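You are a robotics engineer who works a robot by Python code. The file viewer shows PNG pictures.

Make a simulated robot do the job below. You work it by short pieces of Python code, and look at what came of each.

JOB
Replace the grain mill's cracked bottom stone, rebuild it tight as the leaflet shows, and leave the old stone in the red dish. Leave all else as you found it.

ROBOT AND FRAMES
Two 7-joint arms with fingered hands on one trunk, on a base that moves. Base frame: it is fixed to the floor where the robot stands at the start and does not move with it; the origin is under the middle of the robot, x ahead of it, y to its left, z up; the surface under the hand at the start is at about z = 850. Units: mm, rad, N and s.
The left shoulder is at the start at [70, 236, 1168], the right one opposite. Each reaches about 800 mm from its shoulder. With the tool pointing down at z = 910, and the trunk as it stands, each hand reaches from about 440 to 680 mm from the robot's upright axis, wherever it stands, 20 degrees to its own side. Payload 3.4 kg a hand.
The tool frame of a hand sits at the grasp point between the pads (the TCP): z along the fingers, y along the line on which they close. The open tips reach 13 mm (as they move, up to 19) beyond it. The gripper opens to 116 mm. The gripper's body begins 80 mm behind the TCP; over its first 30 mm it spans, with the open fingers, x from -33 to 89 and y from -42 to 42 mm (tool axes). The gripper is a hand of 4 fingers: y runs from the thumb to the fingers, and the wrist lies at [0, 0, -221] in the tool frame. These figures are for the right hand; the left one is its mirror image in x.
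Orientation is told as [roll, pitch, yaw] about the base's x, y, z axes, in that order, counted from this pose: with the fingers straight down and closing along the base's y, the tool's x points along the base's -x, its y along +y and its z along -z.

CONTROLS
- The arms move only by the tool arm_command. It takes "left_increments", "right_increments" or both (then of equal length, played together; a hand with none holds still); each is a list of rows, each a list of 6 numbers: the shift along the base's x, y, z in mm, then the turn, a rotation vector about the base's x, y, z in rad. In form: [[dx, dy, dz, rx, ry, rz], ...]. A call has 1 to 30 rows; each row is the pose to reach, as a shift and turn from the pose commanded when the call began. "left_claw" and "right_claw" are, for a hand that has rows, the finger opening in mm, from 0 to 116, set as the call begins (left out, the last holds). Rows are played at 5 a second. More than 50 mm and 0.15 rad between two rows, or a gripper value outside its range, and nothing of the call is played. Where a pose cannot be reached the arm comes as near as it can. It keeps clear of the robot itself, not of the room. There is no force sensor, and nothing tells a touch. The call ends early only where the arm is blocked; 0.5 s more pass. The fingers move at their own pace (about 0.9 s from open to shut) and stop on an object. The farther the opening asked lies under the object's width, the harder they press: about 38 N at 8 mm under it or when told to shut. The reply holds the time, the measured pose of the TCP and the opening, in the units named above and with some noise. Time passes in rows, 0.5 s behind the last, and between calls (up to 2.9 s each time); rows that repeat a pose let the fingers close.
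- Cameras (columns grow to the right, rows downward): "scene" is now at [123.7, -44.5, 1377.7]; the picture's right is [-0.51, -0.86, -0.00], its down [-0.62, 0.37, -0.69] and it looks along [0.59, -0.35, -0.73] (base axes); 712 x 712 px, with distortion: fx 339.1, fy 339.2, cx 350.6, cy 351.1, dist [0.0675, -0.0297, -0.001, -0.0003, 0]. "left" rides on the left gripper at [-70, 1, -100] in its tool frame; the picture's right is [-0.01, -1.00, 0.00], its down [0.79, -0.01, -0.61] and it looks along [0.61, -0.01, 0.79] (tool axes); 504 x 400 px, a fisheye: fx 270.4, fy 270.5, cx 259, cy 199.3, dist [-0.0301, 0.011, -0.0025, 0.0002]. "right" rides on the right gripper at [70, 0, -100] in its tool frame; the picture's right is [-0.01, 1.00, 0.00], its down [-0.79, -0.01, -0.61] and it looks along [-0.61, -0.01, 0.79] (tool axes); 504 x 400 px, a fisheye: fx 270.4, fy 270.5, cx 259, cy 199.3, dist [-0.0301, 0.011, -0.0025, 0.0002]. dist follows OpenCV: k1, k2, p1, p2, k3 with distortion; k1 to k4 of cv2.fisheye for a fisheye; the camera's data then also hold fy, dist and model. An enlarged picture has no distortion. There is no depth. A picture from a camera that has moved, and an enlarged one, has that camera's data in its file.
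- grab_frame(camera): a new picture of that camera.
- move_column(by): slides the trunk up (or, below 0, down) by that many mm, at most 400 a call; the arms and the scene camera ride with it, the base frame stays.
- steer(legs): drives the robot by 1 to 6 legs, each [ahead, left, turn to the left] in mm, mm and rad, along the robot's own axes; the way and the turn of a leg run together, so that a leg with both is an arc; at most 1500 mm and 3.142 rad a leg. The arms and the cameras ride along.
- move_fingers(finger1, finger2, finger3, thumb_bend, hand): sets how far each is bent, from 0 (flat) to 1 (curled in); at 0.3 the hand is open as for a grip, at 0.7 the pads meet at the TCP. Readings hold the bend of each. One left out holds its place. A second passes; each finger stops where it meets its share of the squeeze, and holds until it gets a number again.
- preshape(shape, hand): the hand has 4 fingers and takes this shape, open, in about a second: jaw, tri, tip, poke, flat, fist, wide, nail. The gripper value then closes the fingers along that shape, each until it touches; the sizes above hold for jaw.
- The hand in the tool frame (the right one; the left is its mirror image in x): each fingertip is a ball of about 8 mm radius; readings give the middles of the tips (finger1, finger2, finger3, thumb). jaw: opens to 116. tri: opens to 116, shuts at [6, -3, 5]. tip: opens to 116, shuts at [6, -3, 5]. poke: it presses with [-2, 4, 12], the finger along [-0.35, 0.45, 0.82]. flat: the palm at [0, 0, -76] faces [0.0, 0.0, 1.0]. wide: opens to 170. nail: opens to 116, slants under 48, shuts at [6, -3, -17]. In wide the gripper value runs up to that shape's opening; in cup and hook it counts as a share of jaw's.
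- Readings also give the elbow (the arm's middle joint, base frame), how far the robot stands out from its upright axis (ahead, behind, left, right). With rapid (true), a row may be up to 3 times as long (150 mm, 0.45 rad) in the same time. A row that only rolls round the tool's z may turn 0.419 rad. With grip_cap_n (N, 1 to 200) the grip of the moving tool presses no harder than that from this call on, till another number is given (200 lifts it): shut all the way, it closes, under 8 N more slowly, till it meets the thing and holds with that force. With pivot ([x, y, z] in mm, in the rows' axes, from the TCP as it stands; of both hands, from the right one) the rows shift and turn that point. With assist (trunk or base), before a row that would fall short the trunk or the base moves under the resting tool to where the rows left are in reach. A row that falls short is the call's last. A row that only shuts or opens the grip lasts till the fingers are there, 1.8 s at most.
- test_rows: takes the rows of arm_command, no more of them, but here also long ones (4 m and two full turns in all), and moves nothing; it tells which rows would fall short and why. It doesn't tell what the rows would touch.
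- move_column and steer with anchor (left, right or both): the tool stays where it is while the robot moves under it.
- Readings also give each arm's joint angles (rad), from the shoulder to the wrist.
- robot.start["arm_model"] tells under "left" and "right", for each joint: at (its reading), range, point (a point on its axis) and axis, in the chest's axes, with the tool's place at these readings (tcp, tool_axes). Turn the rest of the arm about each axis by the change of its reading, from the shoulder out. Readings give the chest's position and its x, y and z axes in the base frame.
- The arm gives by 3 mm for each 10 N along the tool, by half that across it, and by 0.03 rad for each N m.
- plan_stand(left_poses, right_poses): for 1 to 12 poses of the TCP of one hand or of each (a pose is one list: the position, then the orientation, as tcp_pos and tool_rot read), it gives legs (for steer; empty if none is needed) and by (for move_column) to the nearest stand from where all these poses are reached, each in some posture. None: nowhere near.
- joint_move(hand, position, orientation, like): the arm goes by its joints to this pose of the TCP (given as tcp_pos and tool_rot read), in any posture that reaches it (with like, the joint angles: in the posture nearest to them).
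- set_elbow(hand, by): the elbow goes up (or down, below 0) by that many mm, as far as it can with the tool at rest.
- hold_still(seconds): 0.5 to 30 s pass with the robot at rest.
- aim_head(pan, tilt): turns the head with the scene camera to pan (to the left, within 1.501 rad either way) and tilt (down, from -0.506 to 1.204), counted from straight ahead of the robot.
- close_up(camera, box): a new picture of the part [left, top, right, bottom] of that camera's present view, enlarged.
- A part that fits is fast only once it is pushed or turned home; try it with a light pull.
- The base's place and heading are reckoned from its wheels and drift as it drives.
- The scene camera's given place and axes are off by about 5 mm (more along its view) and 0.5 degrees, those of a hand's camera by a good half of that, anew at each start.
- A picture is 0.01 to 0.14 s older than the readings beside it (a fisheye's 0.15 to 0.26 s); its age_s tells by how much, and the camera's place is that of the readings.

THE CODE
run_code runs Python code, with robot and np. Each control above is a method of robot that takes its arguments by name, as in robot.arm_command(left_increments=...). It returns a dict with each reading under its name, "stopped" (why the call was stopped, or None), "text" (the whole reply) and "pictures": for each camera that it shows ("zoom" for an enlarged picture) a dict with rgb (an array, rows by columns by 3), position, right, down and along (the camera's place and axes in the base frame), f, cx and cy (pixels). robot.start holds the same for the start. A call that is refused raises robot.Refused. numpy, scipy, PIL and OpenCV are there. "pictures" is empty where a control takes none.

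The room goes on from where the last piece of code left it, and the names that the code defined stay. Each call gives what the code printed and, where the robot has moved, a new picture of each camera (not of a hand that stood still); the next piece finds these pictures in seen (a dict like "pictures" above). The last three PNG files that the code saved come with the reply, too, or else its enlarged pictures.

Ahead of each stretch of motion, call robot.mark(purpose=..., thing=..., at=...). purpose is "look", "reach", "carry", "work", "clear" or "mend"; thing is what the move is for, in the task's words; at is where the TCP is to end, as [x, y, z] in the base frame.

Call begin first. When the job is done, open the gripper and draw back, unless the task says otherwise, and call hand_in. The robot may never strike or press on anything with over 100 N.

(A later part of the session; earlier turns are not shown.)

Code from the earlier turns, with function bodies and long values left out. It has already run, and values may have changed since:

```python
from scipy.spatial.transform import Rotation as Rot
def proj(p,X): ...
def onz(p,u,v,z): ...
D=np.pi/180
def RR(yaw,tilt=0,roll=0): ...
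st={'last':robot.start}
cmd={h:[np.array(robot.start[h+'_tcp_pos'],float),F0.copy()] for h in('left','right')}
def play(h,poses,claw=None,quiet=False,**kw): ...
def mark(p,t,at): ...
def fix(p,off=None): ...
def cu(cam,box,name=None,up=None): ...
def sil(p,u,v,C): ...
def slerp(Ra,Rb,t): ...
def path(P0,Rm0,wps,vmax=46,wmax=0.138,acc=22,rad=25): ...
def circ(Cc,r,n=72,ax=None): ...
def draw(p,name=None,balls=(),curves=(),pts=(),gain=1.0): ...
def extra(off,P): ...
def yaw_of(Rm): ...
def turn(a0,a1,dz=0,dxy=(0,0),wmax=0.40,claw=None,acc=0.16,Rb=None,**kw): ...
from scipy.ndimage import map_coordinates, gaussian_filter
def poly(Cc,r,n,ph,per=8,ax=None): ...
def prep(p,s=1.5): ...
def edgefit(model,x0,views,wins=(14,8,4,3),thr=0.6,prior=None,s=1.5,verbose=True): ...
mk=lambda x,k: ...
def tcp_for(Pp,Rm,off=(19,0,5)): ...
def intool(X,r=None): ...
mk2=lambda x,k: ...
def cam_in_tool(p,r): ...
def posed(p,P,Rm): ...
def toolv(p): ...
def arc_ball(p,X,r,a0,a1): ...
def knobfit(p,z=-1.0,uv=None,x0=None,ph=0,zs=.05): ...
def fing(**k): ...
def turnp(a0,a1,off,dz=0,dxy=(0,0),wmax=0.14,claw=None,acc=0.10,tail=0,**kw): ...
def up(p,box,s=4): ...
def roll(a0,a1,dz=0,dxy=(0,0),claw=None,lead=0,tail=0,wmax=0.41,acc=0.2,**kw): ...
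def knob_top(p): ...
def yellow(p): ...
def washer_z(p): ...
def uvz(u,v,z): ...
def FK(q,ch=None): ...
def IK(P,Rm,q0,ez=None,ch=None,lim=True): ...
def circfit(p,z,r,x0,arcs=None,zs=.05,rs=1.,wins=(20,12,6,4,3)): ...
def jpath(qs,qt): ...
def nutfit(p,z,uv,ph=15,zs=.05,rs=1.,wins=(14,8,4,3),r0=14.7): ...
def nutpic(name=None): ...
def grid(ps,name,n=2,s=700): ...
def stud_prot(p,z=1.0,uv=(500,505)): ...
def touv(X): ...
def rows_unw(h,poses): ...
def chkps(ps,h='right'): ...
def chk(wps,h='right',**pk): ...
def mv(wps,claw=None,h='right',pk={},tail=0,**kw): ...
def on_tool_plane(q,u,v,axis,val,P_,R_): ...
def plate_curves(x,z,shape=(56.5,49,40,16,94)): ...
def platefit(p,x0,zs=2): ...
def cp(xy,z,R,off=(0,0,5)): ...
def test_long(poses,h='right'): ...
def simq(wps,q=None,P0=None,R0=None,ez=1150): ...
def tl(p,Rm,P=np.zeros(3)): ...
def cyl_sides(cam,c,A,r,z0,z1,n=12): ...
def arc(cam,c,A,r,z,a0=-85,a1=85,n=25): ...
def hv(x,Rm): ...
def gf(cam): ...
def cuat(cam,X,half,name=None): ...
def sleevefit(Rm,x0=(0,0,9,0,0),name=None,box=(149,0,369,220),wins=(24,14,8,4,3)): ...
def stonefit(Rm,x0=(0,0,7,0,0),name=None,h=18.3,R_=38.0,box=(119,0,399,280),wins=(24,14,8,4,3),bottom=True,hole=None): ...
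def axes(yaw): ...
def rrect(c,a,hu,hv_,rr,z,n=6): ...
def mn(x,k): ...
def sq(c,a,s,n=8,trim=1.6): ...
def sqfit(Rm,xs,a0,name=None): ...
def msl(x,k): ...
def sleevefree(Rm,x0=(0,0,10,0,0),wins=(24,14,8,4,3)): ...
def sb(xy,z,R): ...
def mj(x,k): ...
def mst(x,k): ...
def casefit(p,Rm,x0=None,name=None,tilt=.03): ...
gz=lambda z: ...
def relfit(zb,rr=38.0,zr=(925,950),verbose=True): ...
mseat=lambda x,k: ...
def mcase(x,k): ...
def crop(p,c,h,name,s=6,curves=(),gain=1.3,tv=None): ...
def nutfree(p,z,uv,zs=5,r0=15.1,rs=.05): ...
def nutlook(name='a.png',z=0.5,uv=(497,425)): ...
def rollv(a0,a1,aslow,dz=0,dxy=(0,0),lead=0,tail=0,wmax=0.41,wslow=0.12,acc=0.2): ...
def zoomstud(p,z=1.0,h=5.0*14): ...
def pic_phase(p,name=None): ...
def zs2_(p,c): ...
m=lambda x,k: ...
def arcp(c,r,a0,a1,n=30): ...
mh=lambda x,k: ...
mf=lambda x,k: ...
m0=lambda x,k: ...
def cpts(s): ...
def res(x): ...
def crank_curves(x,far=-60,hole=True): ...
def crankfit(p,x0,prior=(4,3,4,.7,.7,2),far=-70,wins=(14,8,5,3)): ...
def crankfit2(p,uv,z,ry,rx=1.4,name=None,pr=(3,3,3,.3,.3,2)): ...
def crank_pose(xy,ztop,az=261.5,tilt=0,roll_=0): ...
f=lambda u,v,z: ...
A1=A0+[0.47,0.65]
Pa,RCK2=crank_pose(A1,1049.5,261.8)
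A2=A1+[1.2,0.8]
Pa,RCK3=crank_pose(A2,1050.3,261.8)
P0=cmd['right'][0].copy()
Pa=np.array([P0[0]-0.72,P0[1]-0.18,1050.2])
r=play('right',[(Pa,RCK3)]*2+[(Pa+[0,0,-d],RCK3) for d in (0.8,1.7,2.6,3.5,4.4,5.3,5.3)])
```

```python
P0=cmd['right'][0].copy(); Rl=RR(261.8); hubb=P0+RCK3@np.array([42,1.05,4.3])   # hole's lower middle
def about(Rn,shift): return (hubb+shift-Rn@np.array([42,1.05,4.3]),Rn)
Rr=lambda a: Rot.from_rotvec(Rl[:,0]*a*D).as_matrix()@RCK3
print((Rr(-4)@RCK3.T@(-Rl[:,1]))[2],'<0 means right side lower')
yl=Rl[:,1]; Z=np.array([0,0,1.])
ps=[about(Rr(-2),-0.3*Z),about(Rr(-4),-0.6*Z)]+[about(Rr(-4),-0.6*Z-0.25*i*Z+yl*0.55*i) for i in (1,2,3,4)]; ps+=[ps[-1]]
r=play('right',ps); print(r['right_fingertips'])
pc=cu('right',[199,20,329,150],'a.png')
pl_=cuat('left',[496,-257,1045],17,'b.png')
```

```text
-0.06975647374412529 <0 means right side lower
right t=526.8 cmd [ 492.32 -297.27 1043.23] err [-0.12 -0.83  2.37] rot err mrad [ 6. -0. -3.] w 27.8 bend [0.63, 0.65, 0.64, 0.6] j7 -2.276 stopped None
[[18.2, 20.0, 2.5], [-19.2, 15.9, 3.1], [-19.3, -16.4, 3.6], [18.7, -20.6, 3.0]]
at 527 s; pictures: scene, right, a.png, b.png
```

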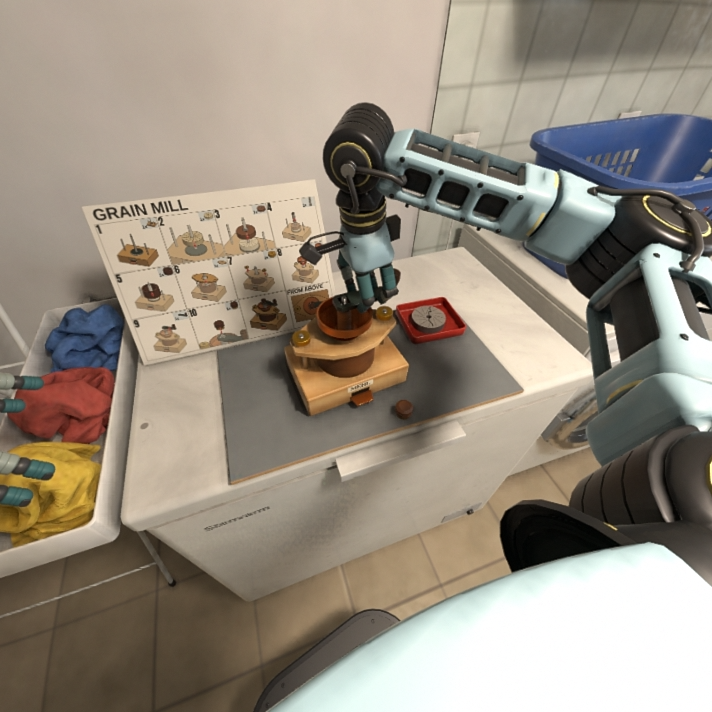

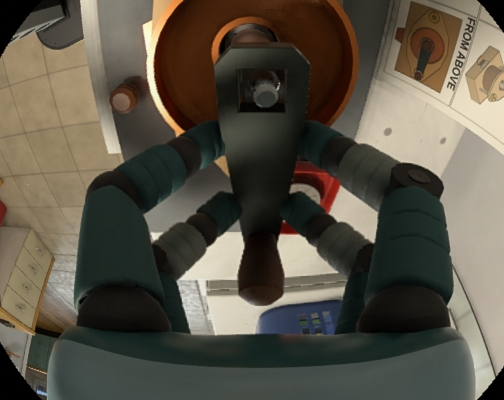

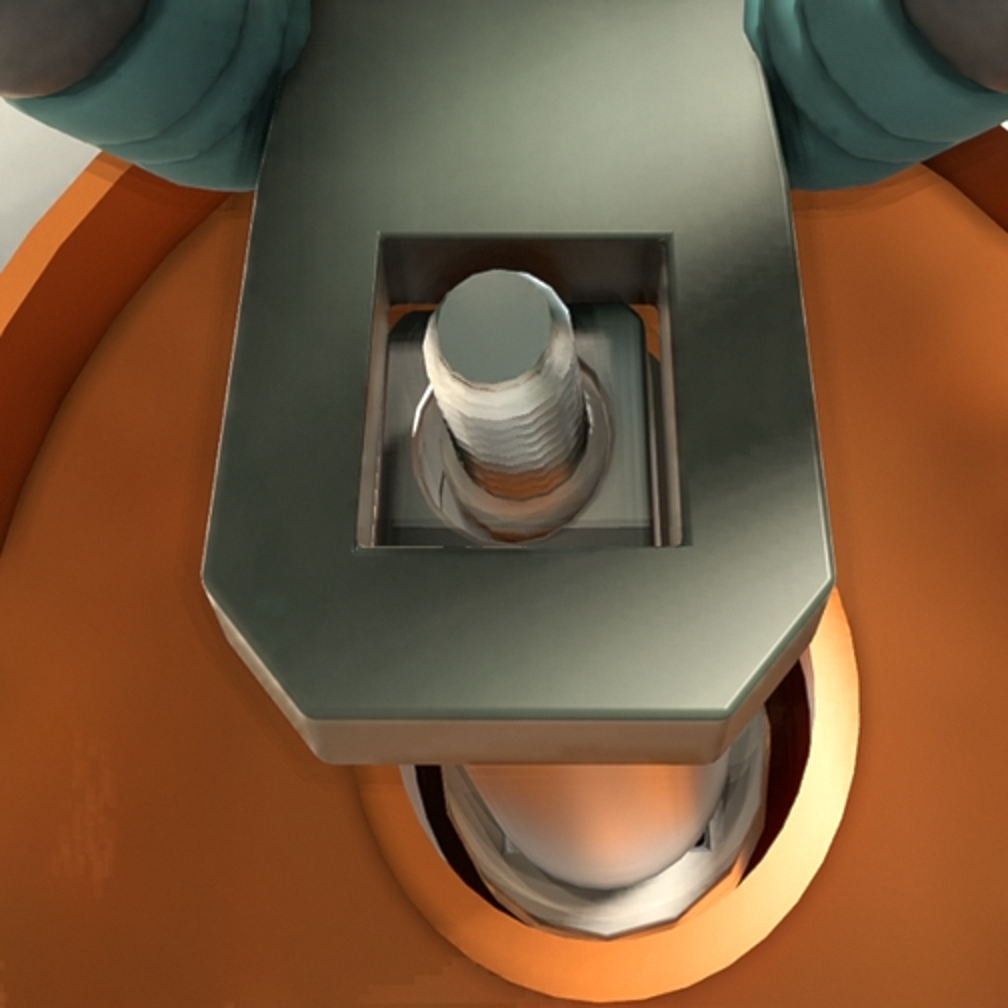

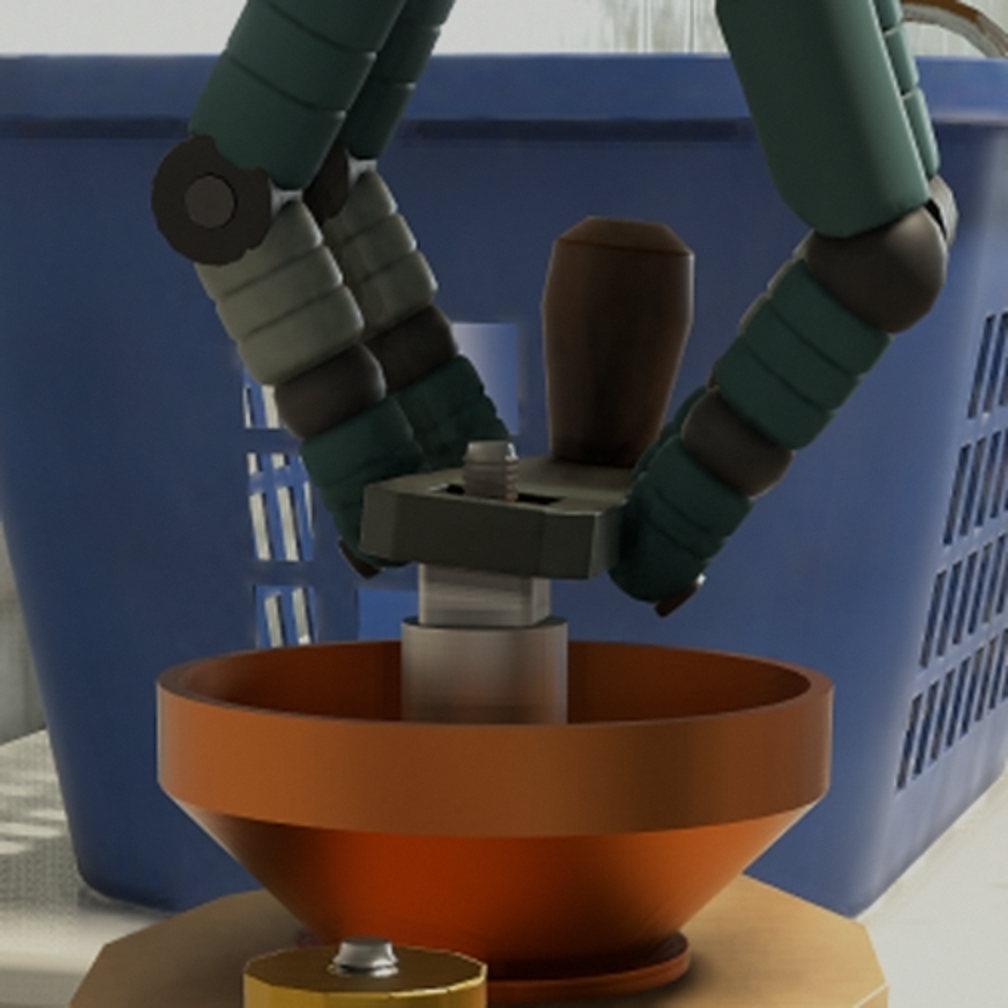

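```python
P0,Rq=cmd['right'][0].copy(),cmd['right'][1].copy()
d=yl*0.8-Rl[:,0]*0.3
ps=[(P0+d*0.5+Z*1.0,Rq),(P0+d+Z*2.0,Rq),(P0+d+Z*2.4,Rq),(P0+d+Z*2.4,Rq)]
r=play('right',ps); print(r['right_fingertips'])
pc=cu('right',[199,20,329,150],'a.png')
pl_=cuat('left',[496,-257,1045],17,'b.png')
```

```text
right t=527.7 cmd [ 493.07 -297.68 1045.63] err [ 0.73 -0.22 -0.73] rot err mrad [-1.  4.  1.] w 28.0 bend [0.63, 0.65, 0.64, 0.6] j7 -2.279 stopped None
[[18.2, 20.0, 2.5], [-19.2, 15.9, 3.1], [-19.3, -16.4, 3.6], [18.7, -20.6, 3.0]]
at 528 s; pictures: scene, a.png, b.png
```

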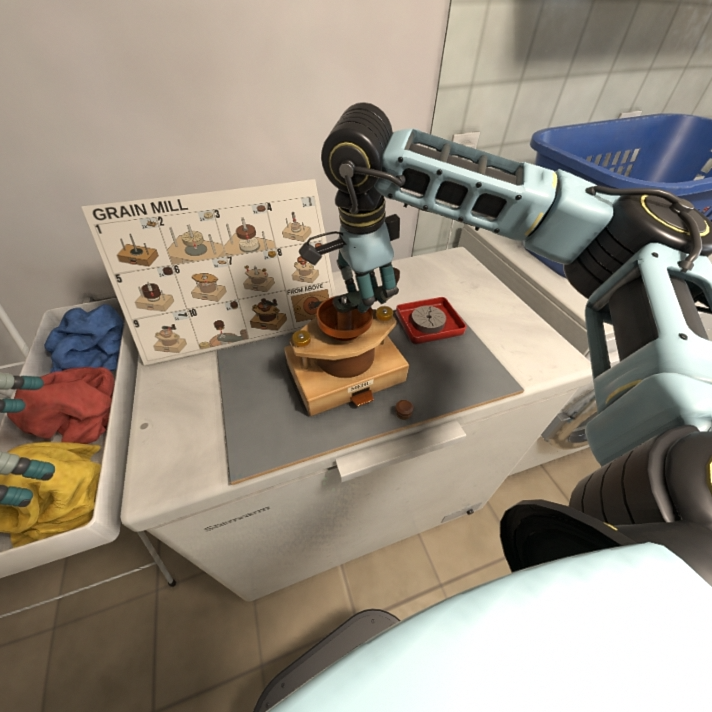

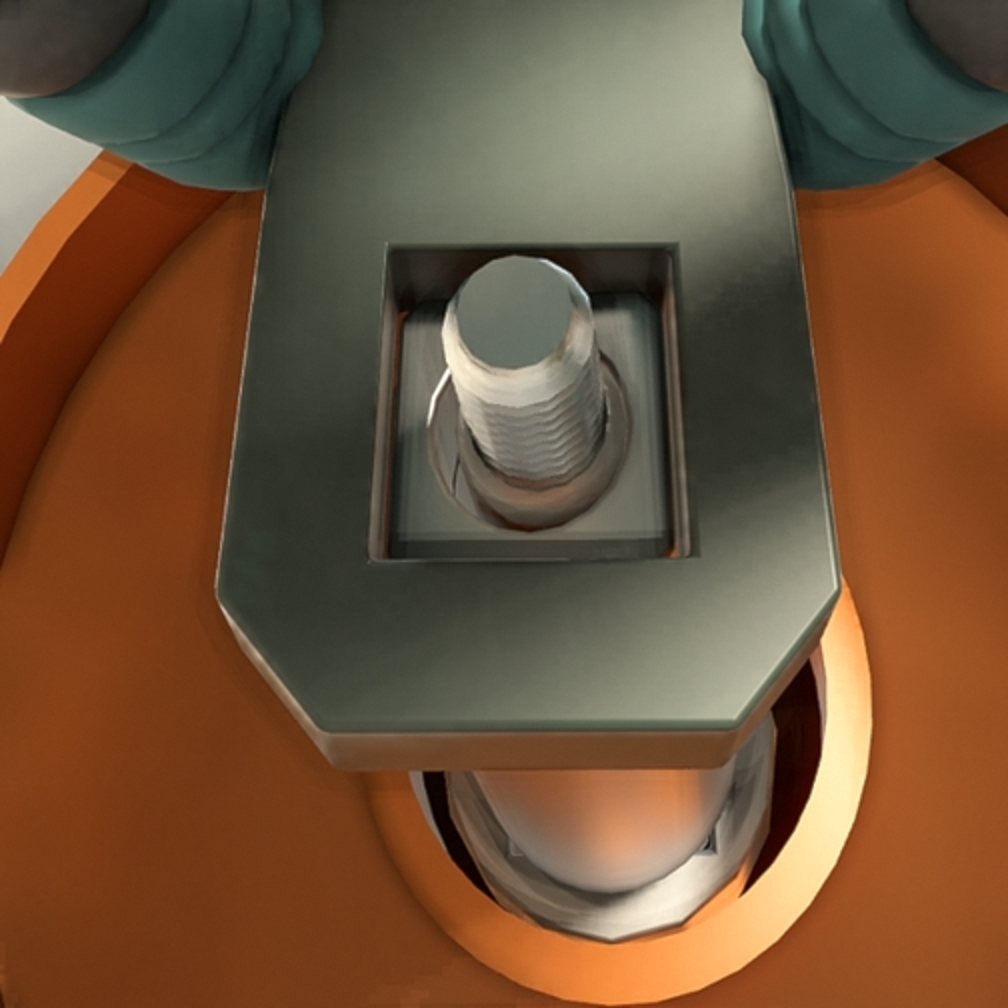

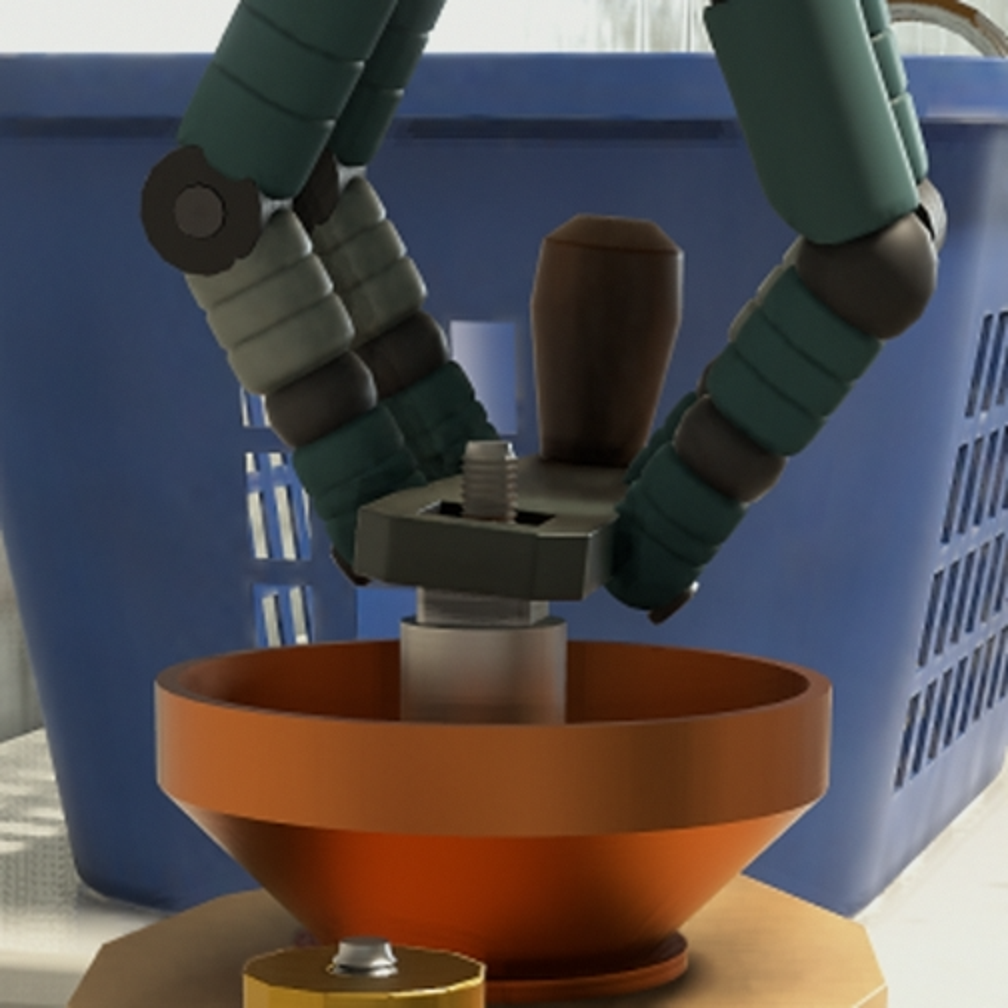

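```python
mark('carry','crank',[491,-297,1038])
s0=yl*3.0-Rl[:,0]*0.3+Z*0.8; s1=yl*1.0-Rl[:,0]*0.2+Z*(0.8-6.6)
ps=[]
for f,g in [(.12,.3),(.28,.6),(.46,.9),(.66,1),(.86,1),(1,1),(1,1)]:
    sh_=s0+(s1-s0)*np.array([g,g,f]); ps.append(about(slerp(Rr(-4),RCK2,g),sh_))
r=play('right',ps); print(r['right_fingertips'])
pc=cu('right',[199,20,329,150],'a.png')
pl_=cuat('left',[496,-257,1045],17,'b.png'); cuat('scene',[494,-280,1040],40,'c.png')
```

```text
right t=529.2 cmd [ 491.75 -297.68 1037.8 ] err [-1.05 -0.22  0.3 ] rot err mrad [ 1.  3. -1.] w 28.0 bend [0.63, 0.65, 0.64, 0.6] j7 -2.316 stopped None
[[18.2, 20.0, 2.5], [-19.2, 15.9, 3.1], [-19.3, -16.4, 3.6], [18.7, -20.6, 3.0]]
at 529 s; pictures: scene, right, a.png, b.png, c.png
```

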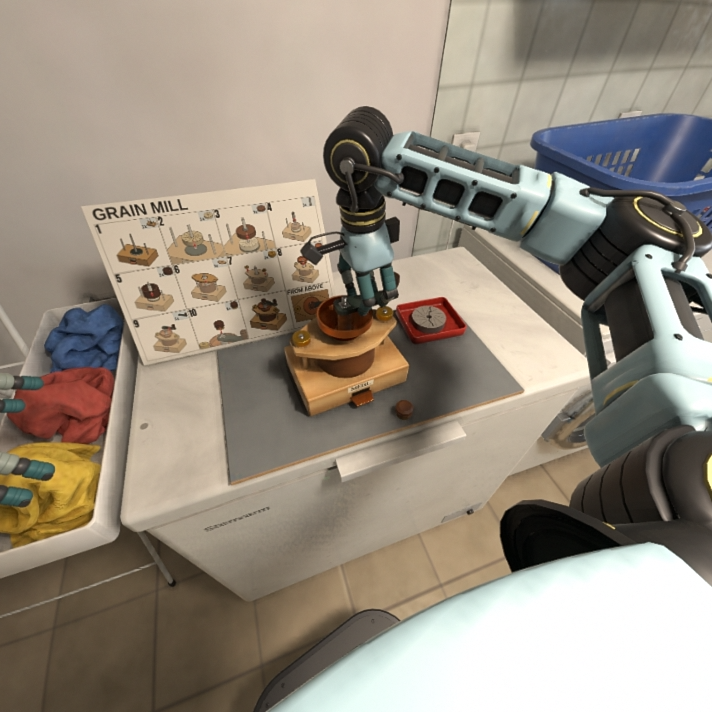

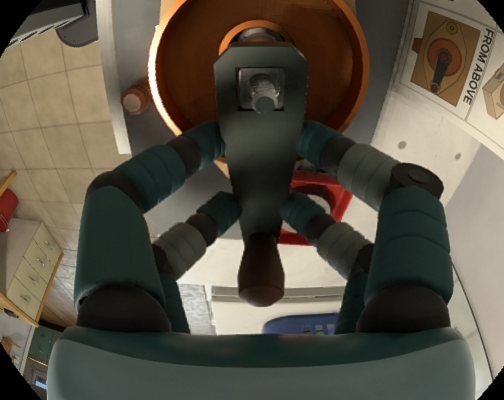

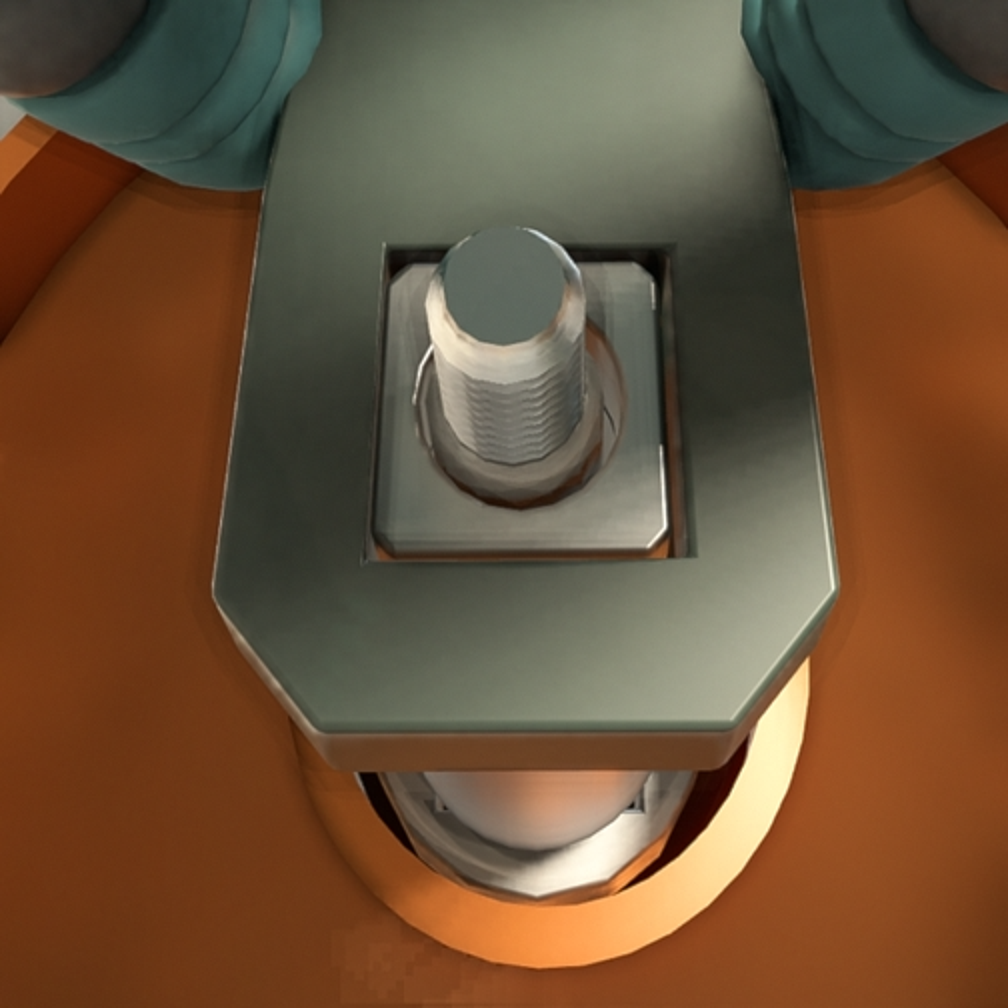

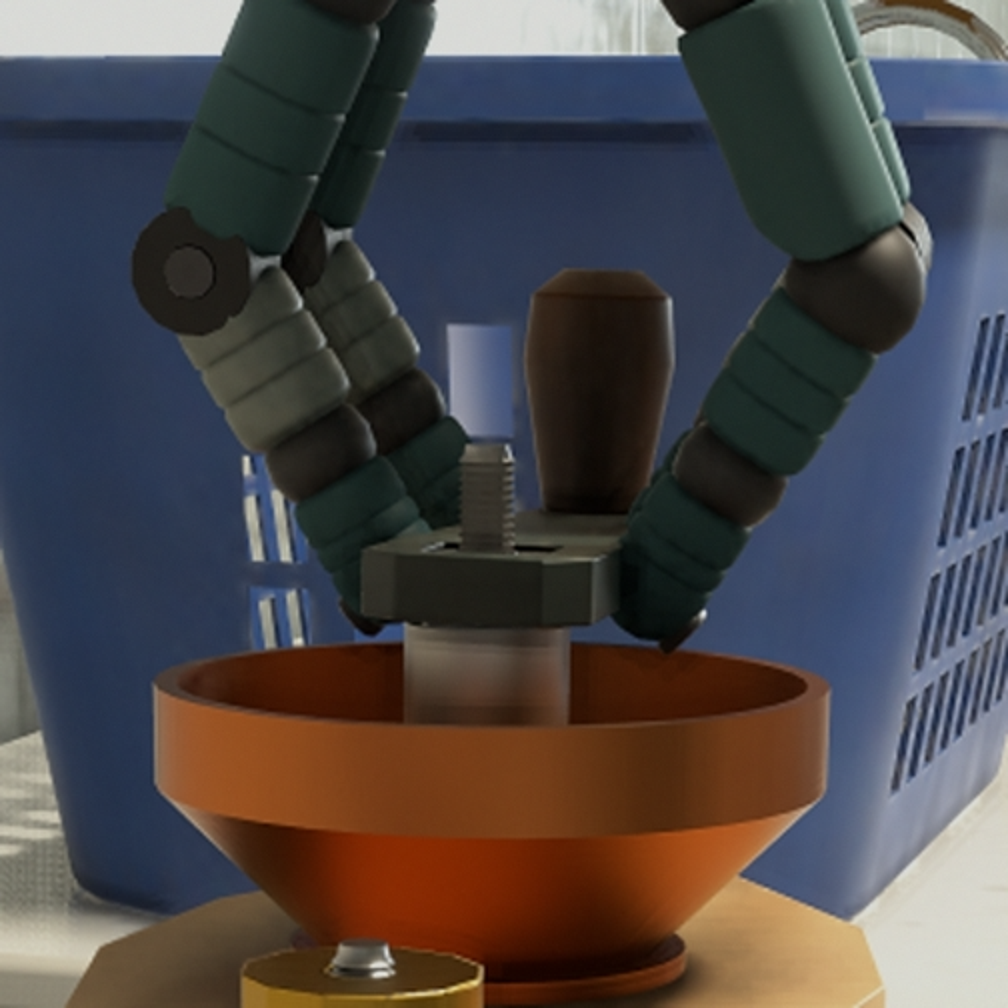

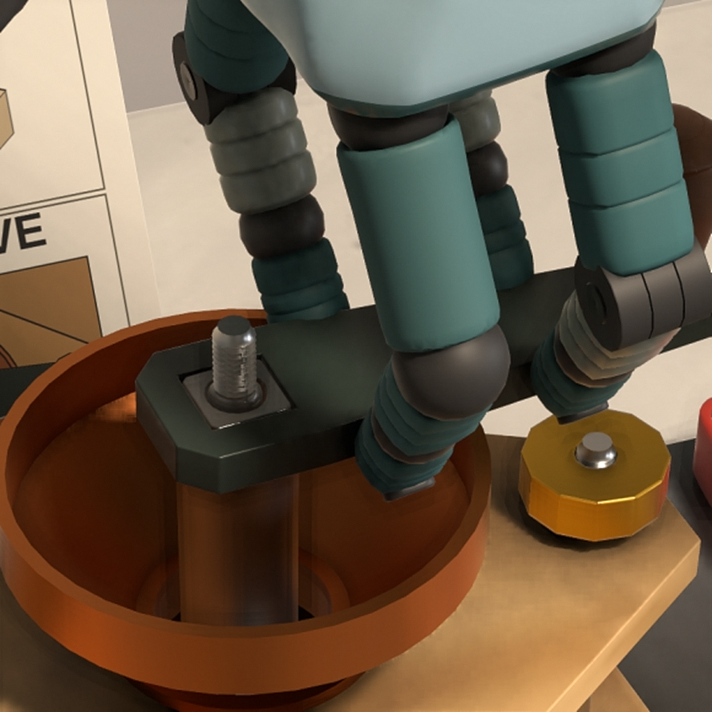

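```python
P0=cmd['right'][0].copy(); P1=P0+[0.3,0,-1.6]
r=play('right',[(P0+[0.15,0,-0.8],RCK2),(P1,RCK2),(P1,RCK2)])
pa=cuat('left',[496,-257,1045],17,'b.png')
ks=cuat('scene',[363,-298,875],20,'a.png')
KN=np.array([363.15,-298.18,0])+RR(258)@np.array([1.1,-0.3,0]); print(KN)
RK=RR(268)
w=[((P1[0],P1[1],1090),RR(262,-3),30,14),((385,-300,1075),RR(266),46,45),((KN[0]-2,KN[1],975),RK,46,20),((KN[0],KN[1],903),RK,30)]
print(chk(w)); q=simq(w,ez=st['last']['right_elbow'][2])
```

```text
right t=529.9 cmd [ 492.05 -297.68 1036.2 ] err [0.55 0.28 1.1 ] rot err mrad [ 1.  3. -1.] w 28.0 bend [0.63, 0.65, 0.64, 0.6] j7 -2.318 stopped None
[ 363.09 -297.04    0.  ]
every row is in reach
[ 492. -298. 1090.] q [ 1.57  0.98 -1.18  1.59 -1.52  1.93 -2.37] err 0.0 elbow [ 245. -447. 1193.]
[ 385 -300 1075] q [ 1.58  1.3  -1.2   2.09 -1.37  1.9  -2.25] err 0.0 elbow [ 170. -491. 1193.]
[ 361. -297.  975.] q [ 1.85  1.43 -1.81  2.27 -1.51  1.58 -2.28] err 0.0 elbow [ 135. -502. 1193.]
[ 363. -297.  903.] q [ 1.94  1.39 -2.16  2.24 -1.66  1.35 -2.26] err 0.0 elbow [ 145. -499. 1193.]
at 530 s; pictures: scene, b.png, a.png
```

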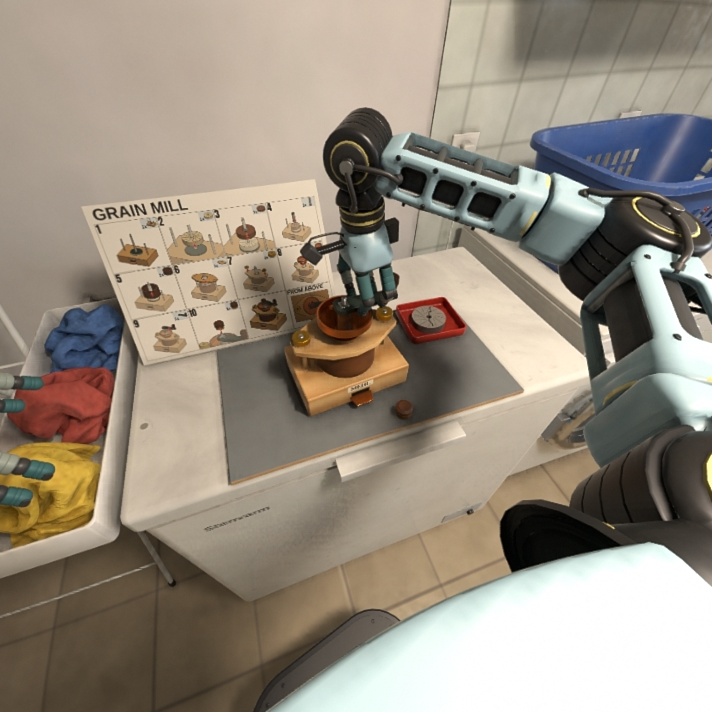

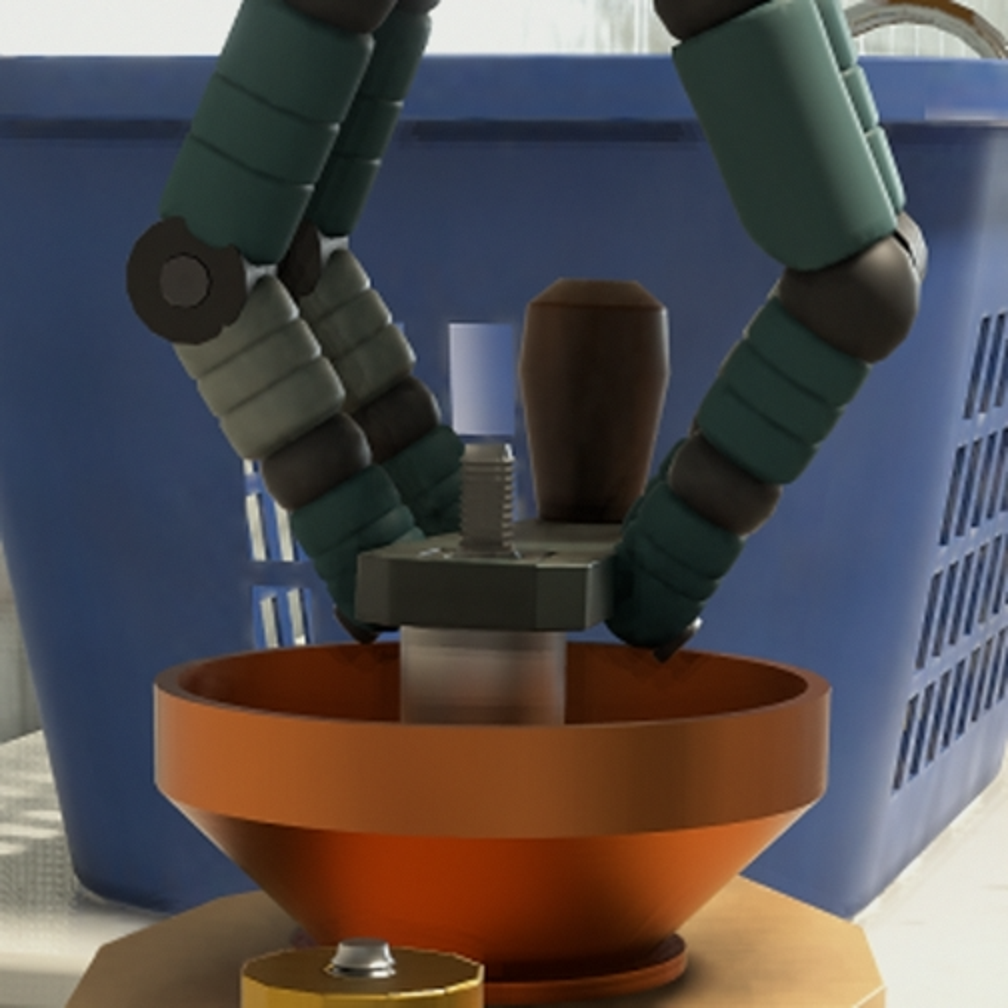

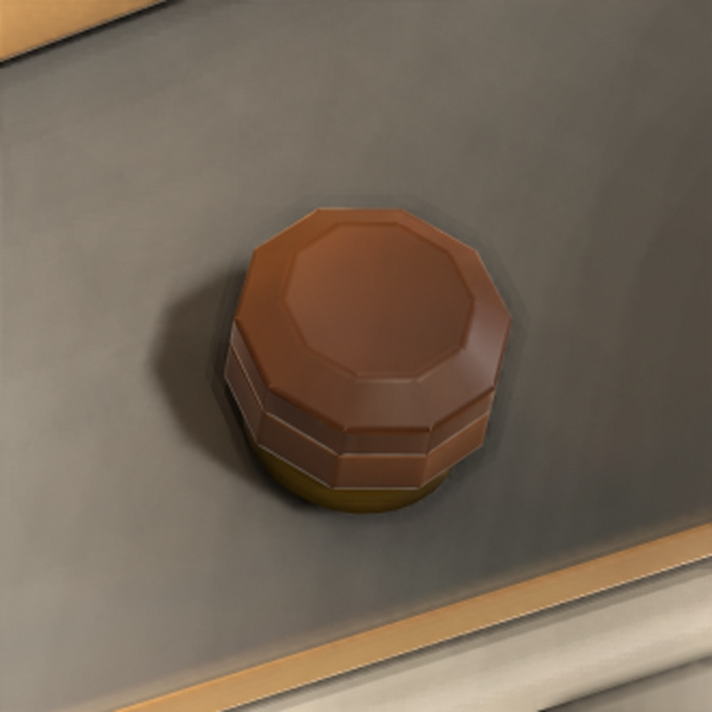

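```python
RK=RR(263)
w=[((P1[0],P1[1],1092),RR(262,-3),30,14),((385,-300,1078),RK,46,45),((KN[0]-2,KN[1],975),RK,46,20),((KN[0],KN[1],905),RK,30)]
mark('reach','knob',[KN[0],KN[1],879])
ps=path(P1,RCK2,w); print(chkps(ps))
r=play('right',[(P1,RCK2)]*2+ps+[ps[-1]],claw=34); print(r['right_fingertips'])
pk=cu('right',[179,90,339,250],'a.png')
pa=cuat('left',[496,-257,1045],17,'b.png'); cuat('scene',[494,-280,1040],40,'c.png')
```

```text
every row is in reach
right t=533.2 cmd [ 363.09 -297.04  905.  ] err [ 0.11  0.04 -0.8 ] rot err mrad [2. 8. 3.] w 34.4 bend [0.59, 0.58, 0.59, 0.58] j7 -2.18 stopped None
[[18.9, 24.1, 4.1], [-19.2, 25.1, 3.7], [-19.2, -23.1, 5.2], [19.5, -24.1, 4.5]]
at 533 s; pictures: scene, right, a.png, b.png, c.png
```

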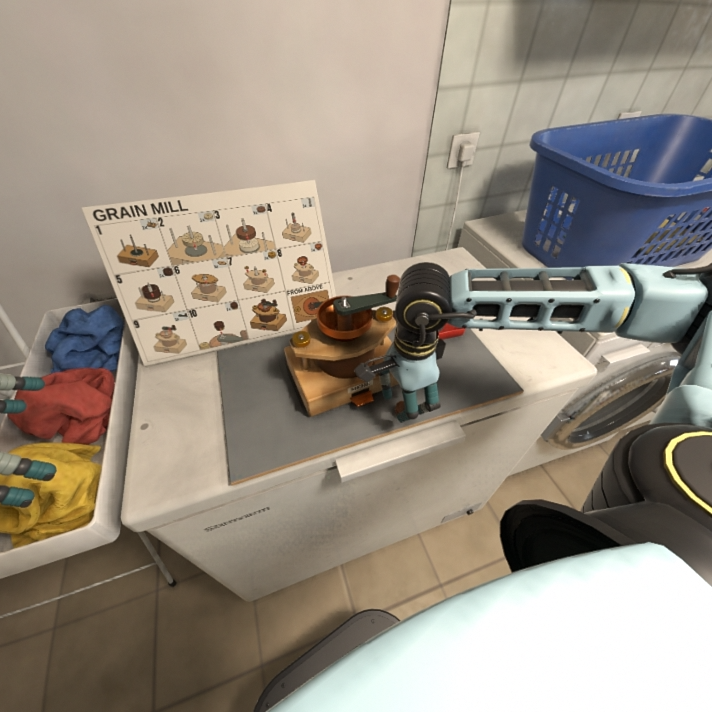

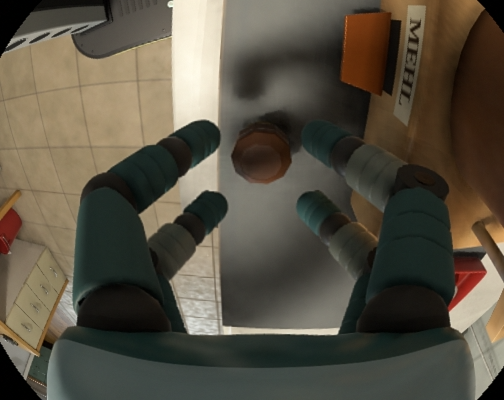

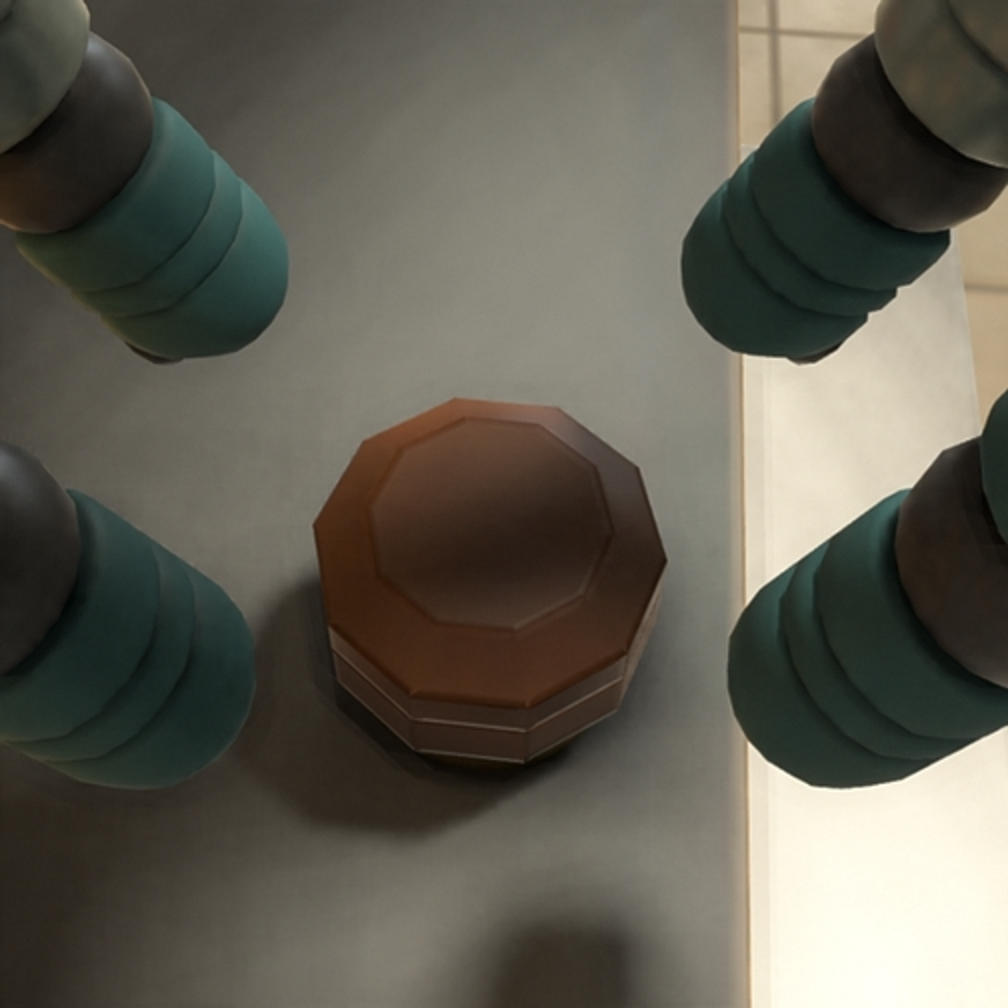

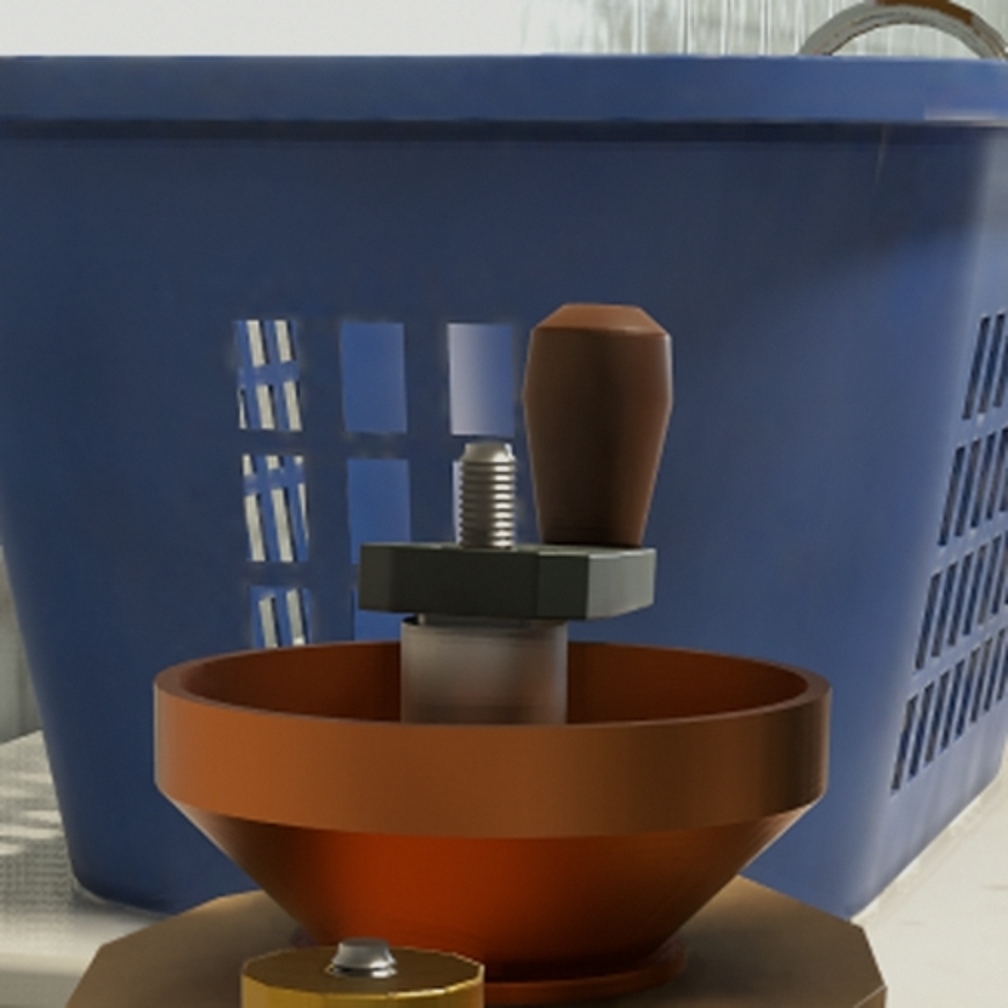

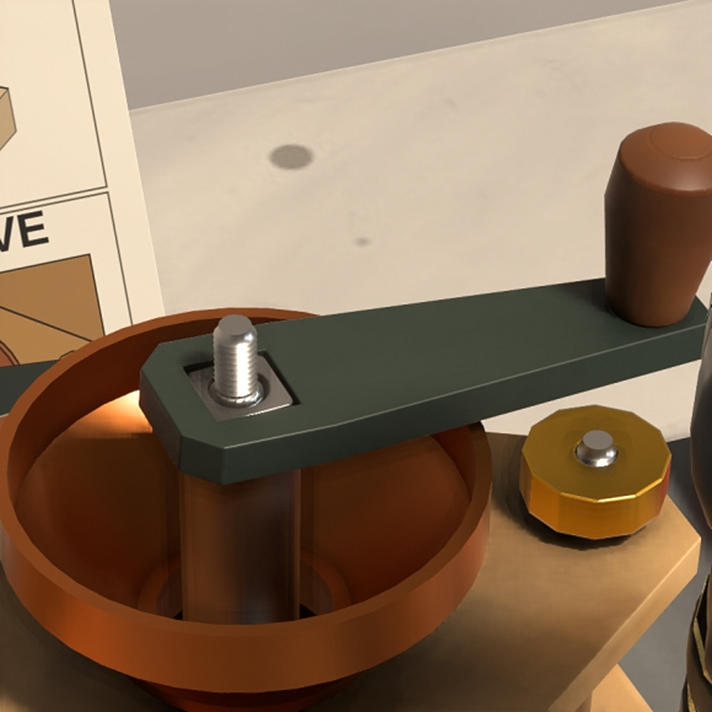

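```python
def knobfree(p,z,uv,zs=4):
    tv=toolv(p); best=None
    for ph in (0,9,18,27):
        x0=onz(fix(tv),*uv,z); m=lambda x,k:[poly([x[0],x[1],x[3]],16.3,10,x[2]*D,per=8),poly([x[0],x[1],x[3]-4],x[4],10,x[2]*D,per=4)]
        x=edgefit(m,[x0[0],x0[1],ph,z,11.0],[tv],prior=[3,3,10,zs,.3],wins=(16,10,6,4,3),verbose=False)
        uvp=proj(fix(tv),np.concatenate(m(x,0))); g=prep(p)
        G=np.sqrt(sum(np.gradient(c,axis=a)**2 for c in g for a in (0,1)))
        sc=np.mean(map_coordinates(G,[uvp[:,1],uvp[:,0]],order=1).clip(0,2.5))
        if best is None or sc>best[0]: best=(sc,x,m)
    sc,x,m=best; print('knob',x.round(2),'score',round(sc,2)); return x,draw(tv,curves=m(x,0),gain=1.5)
x,im=knobfree(pk,24.5,(490,542)); im.save('a.png')
g=gf('right'); tvw=fix(toolv(g)); print('mill foot',[onz(tvw,u,v,x[3]+21).round(1) for u,v in [(362,140),(370,95)]])
```

```text
knob [-3.07 -0.08 24.38 25.26 10.69] score 2.43
mill foot [array([ 0.3, 62. , 46.3]), array([29.7, 62.4, 46.3])]
at 533 s; pictures: a.png
```

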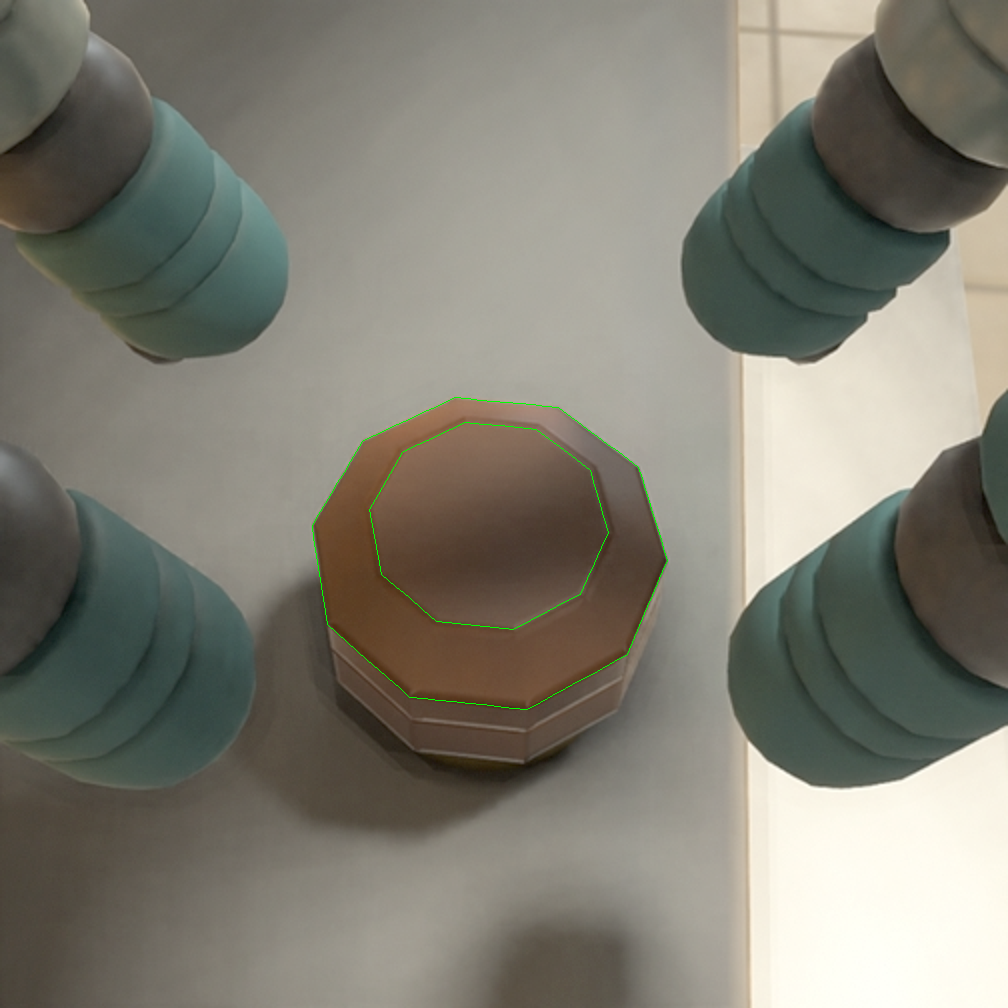

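```python
T=cmd['right'][0]+RK@np.array([-3.0,-0.1,0]); T[2]=879.3
r=mv([((T[0],T[1],T[2]),RK,14)])
r=play('right',[(T,RK)]*3,claw=8,grip_cap_n=10); print(r['right_fingertips'])
pk=cu('right',[179,90,339,250]); x,im=knobfree(pk,-0.5,(490,420)); im.save('a.png')
```

```text
right t=534.3 cmd [ 362.62 -300.01  879.3 ] err [-0.12 -0.09 -0.1 ] rot err mrad [1. 6. 1.] w 34.4 bend [0.59, 0.58, 0.59, 0.58] j7 -2.189 stopped None
right t=535.5 cmd [ 362.62 -300.01  879.3 ] err [-0.22 -0.09 -0.1 ] rot err mrad [1. 6. 1.] w 11.4 bend [0.69, 0.7, 0.7, 0.66] j7 -2.189 stopped None
[[18.9, 10.3, 3.3], [-19.0, 8.3, 3.8], [-19.6, -9.4, 3.6], [19.0, -10.0, 2.3]]
knob [ 0.49 -0.35 27.47 -3.1  11.06] score 1.94
at 536 s; pictures: scene, right, a.png
```

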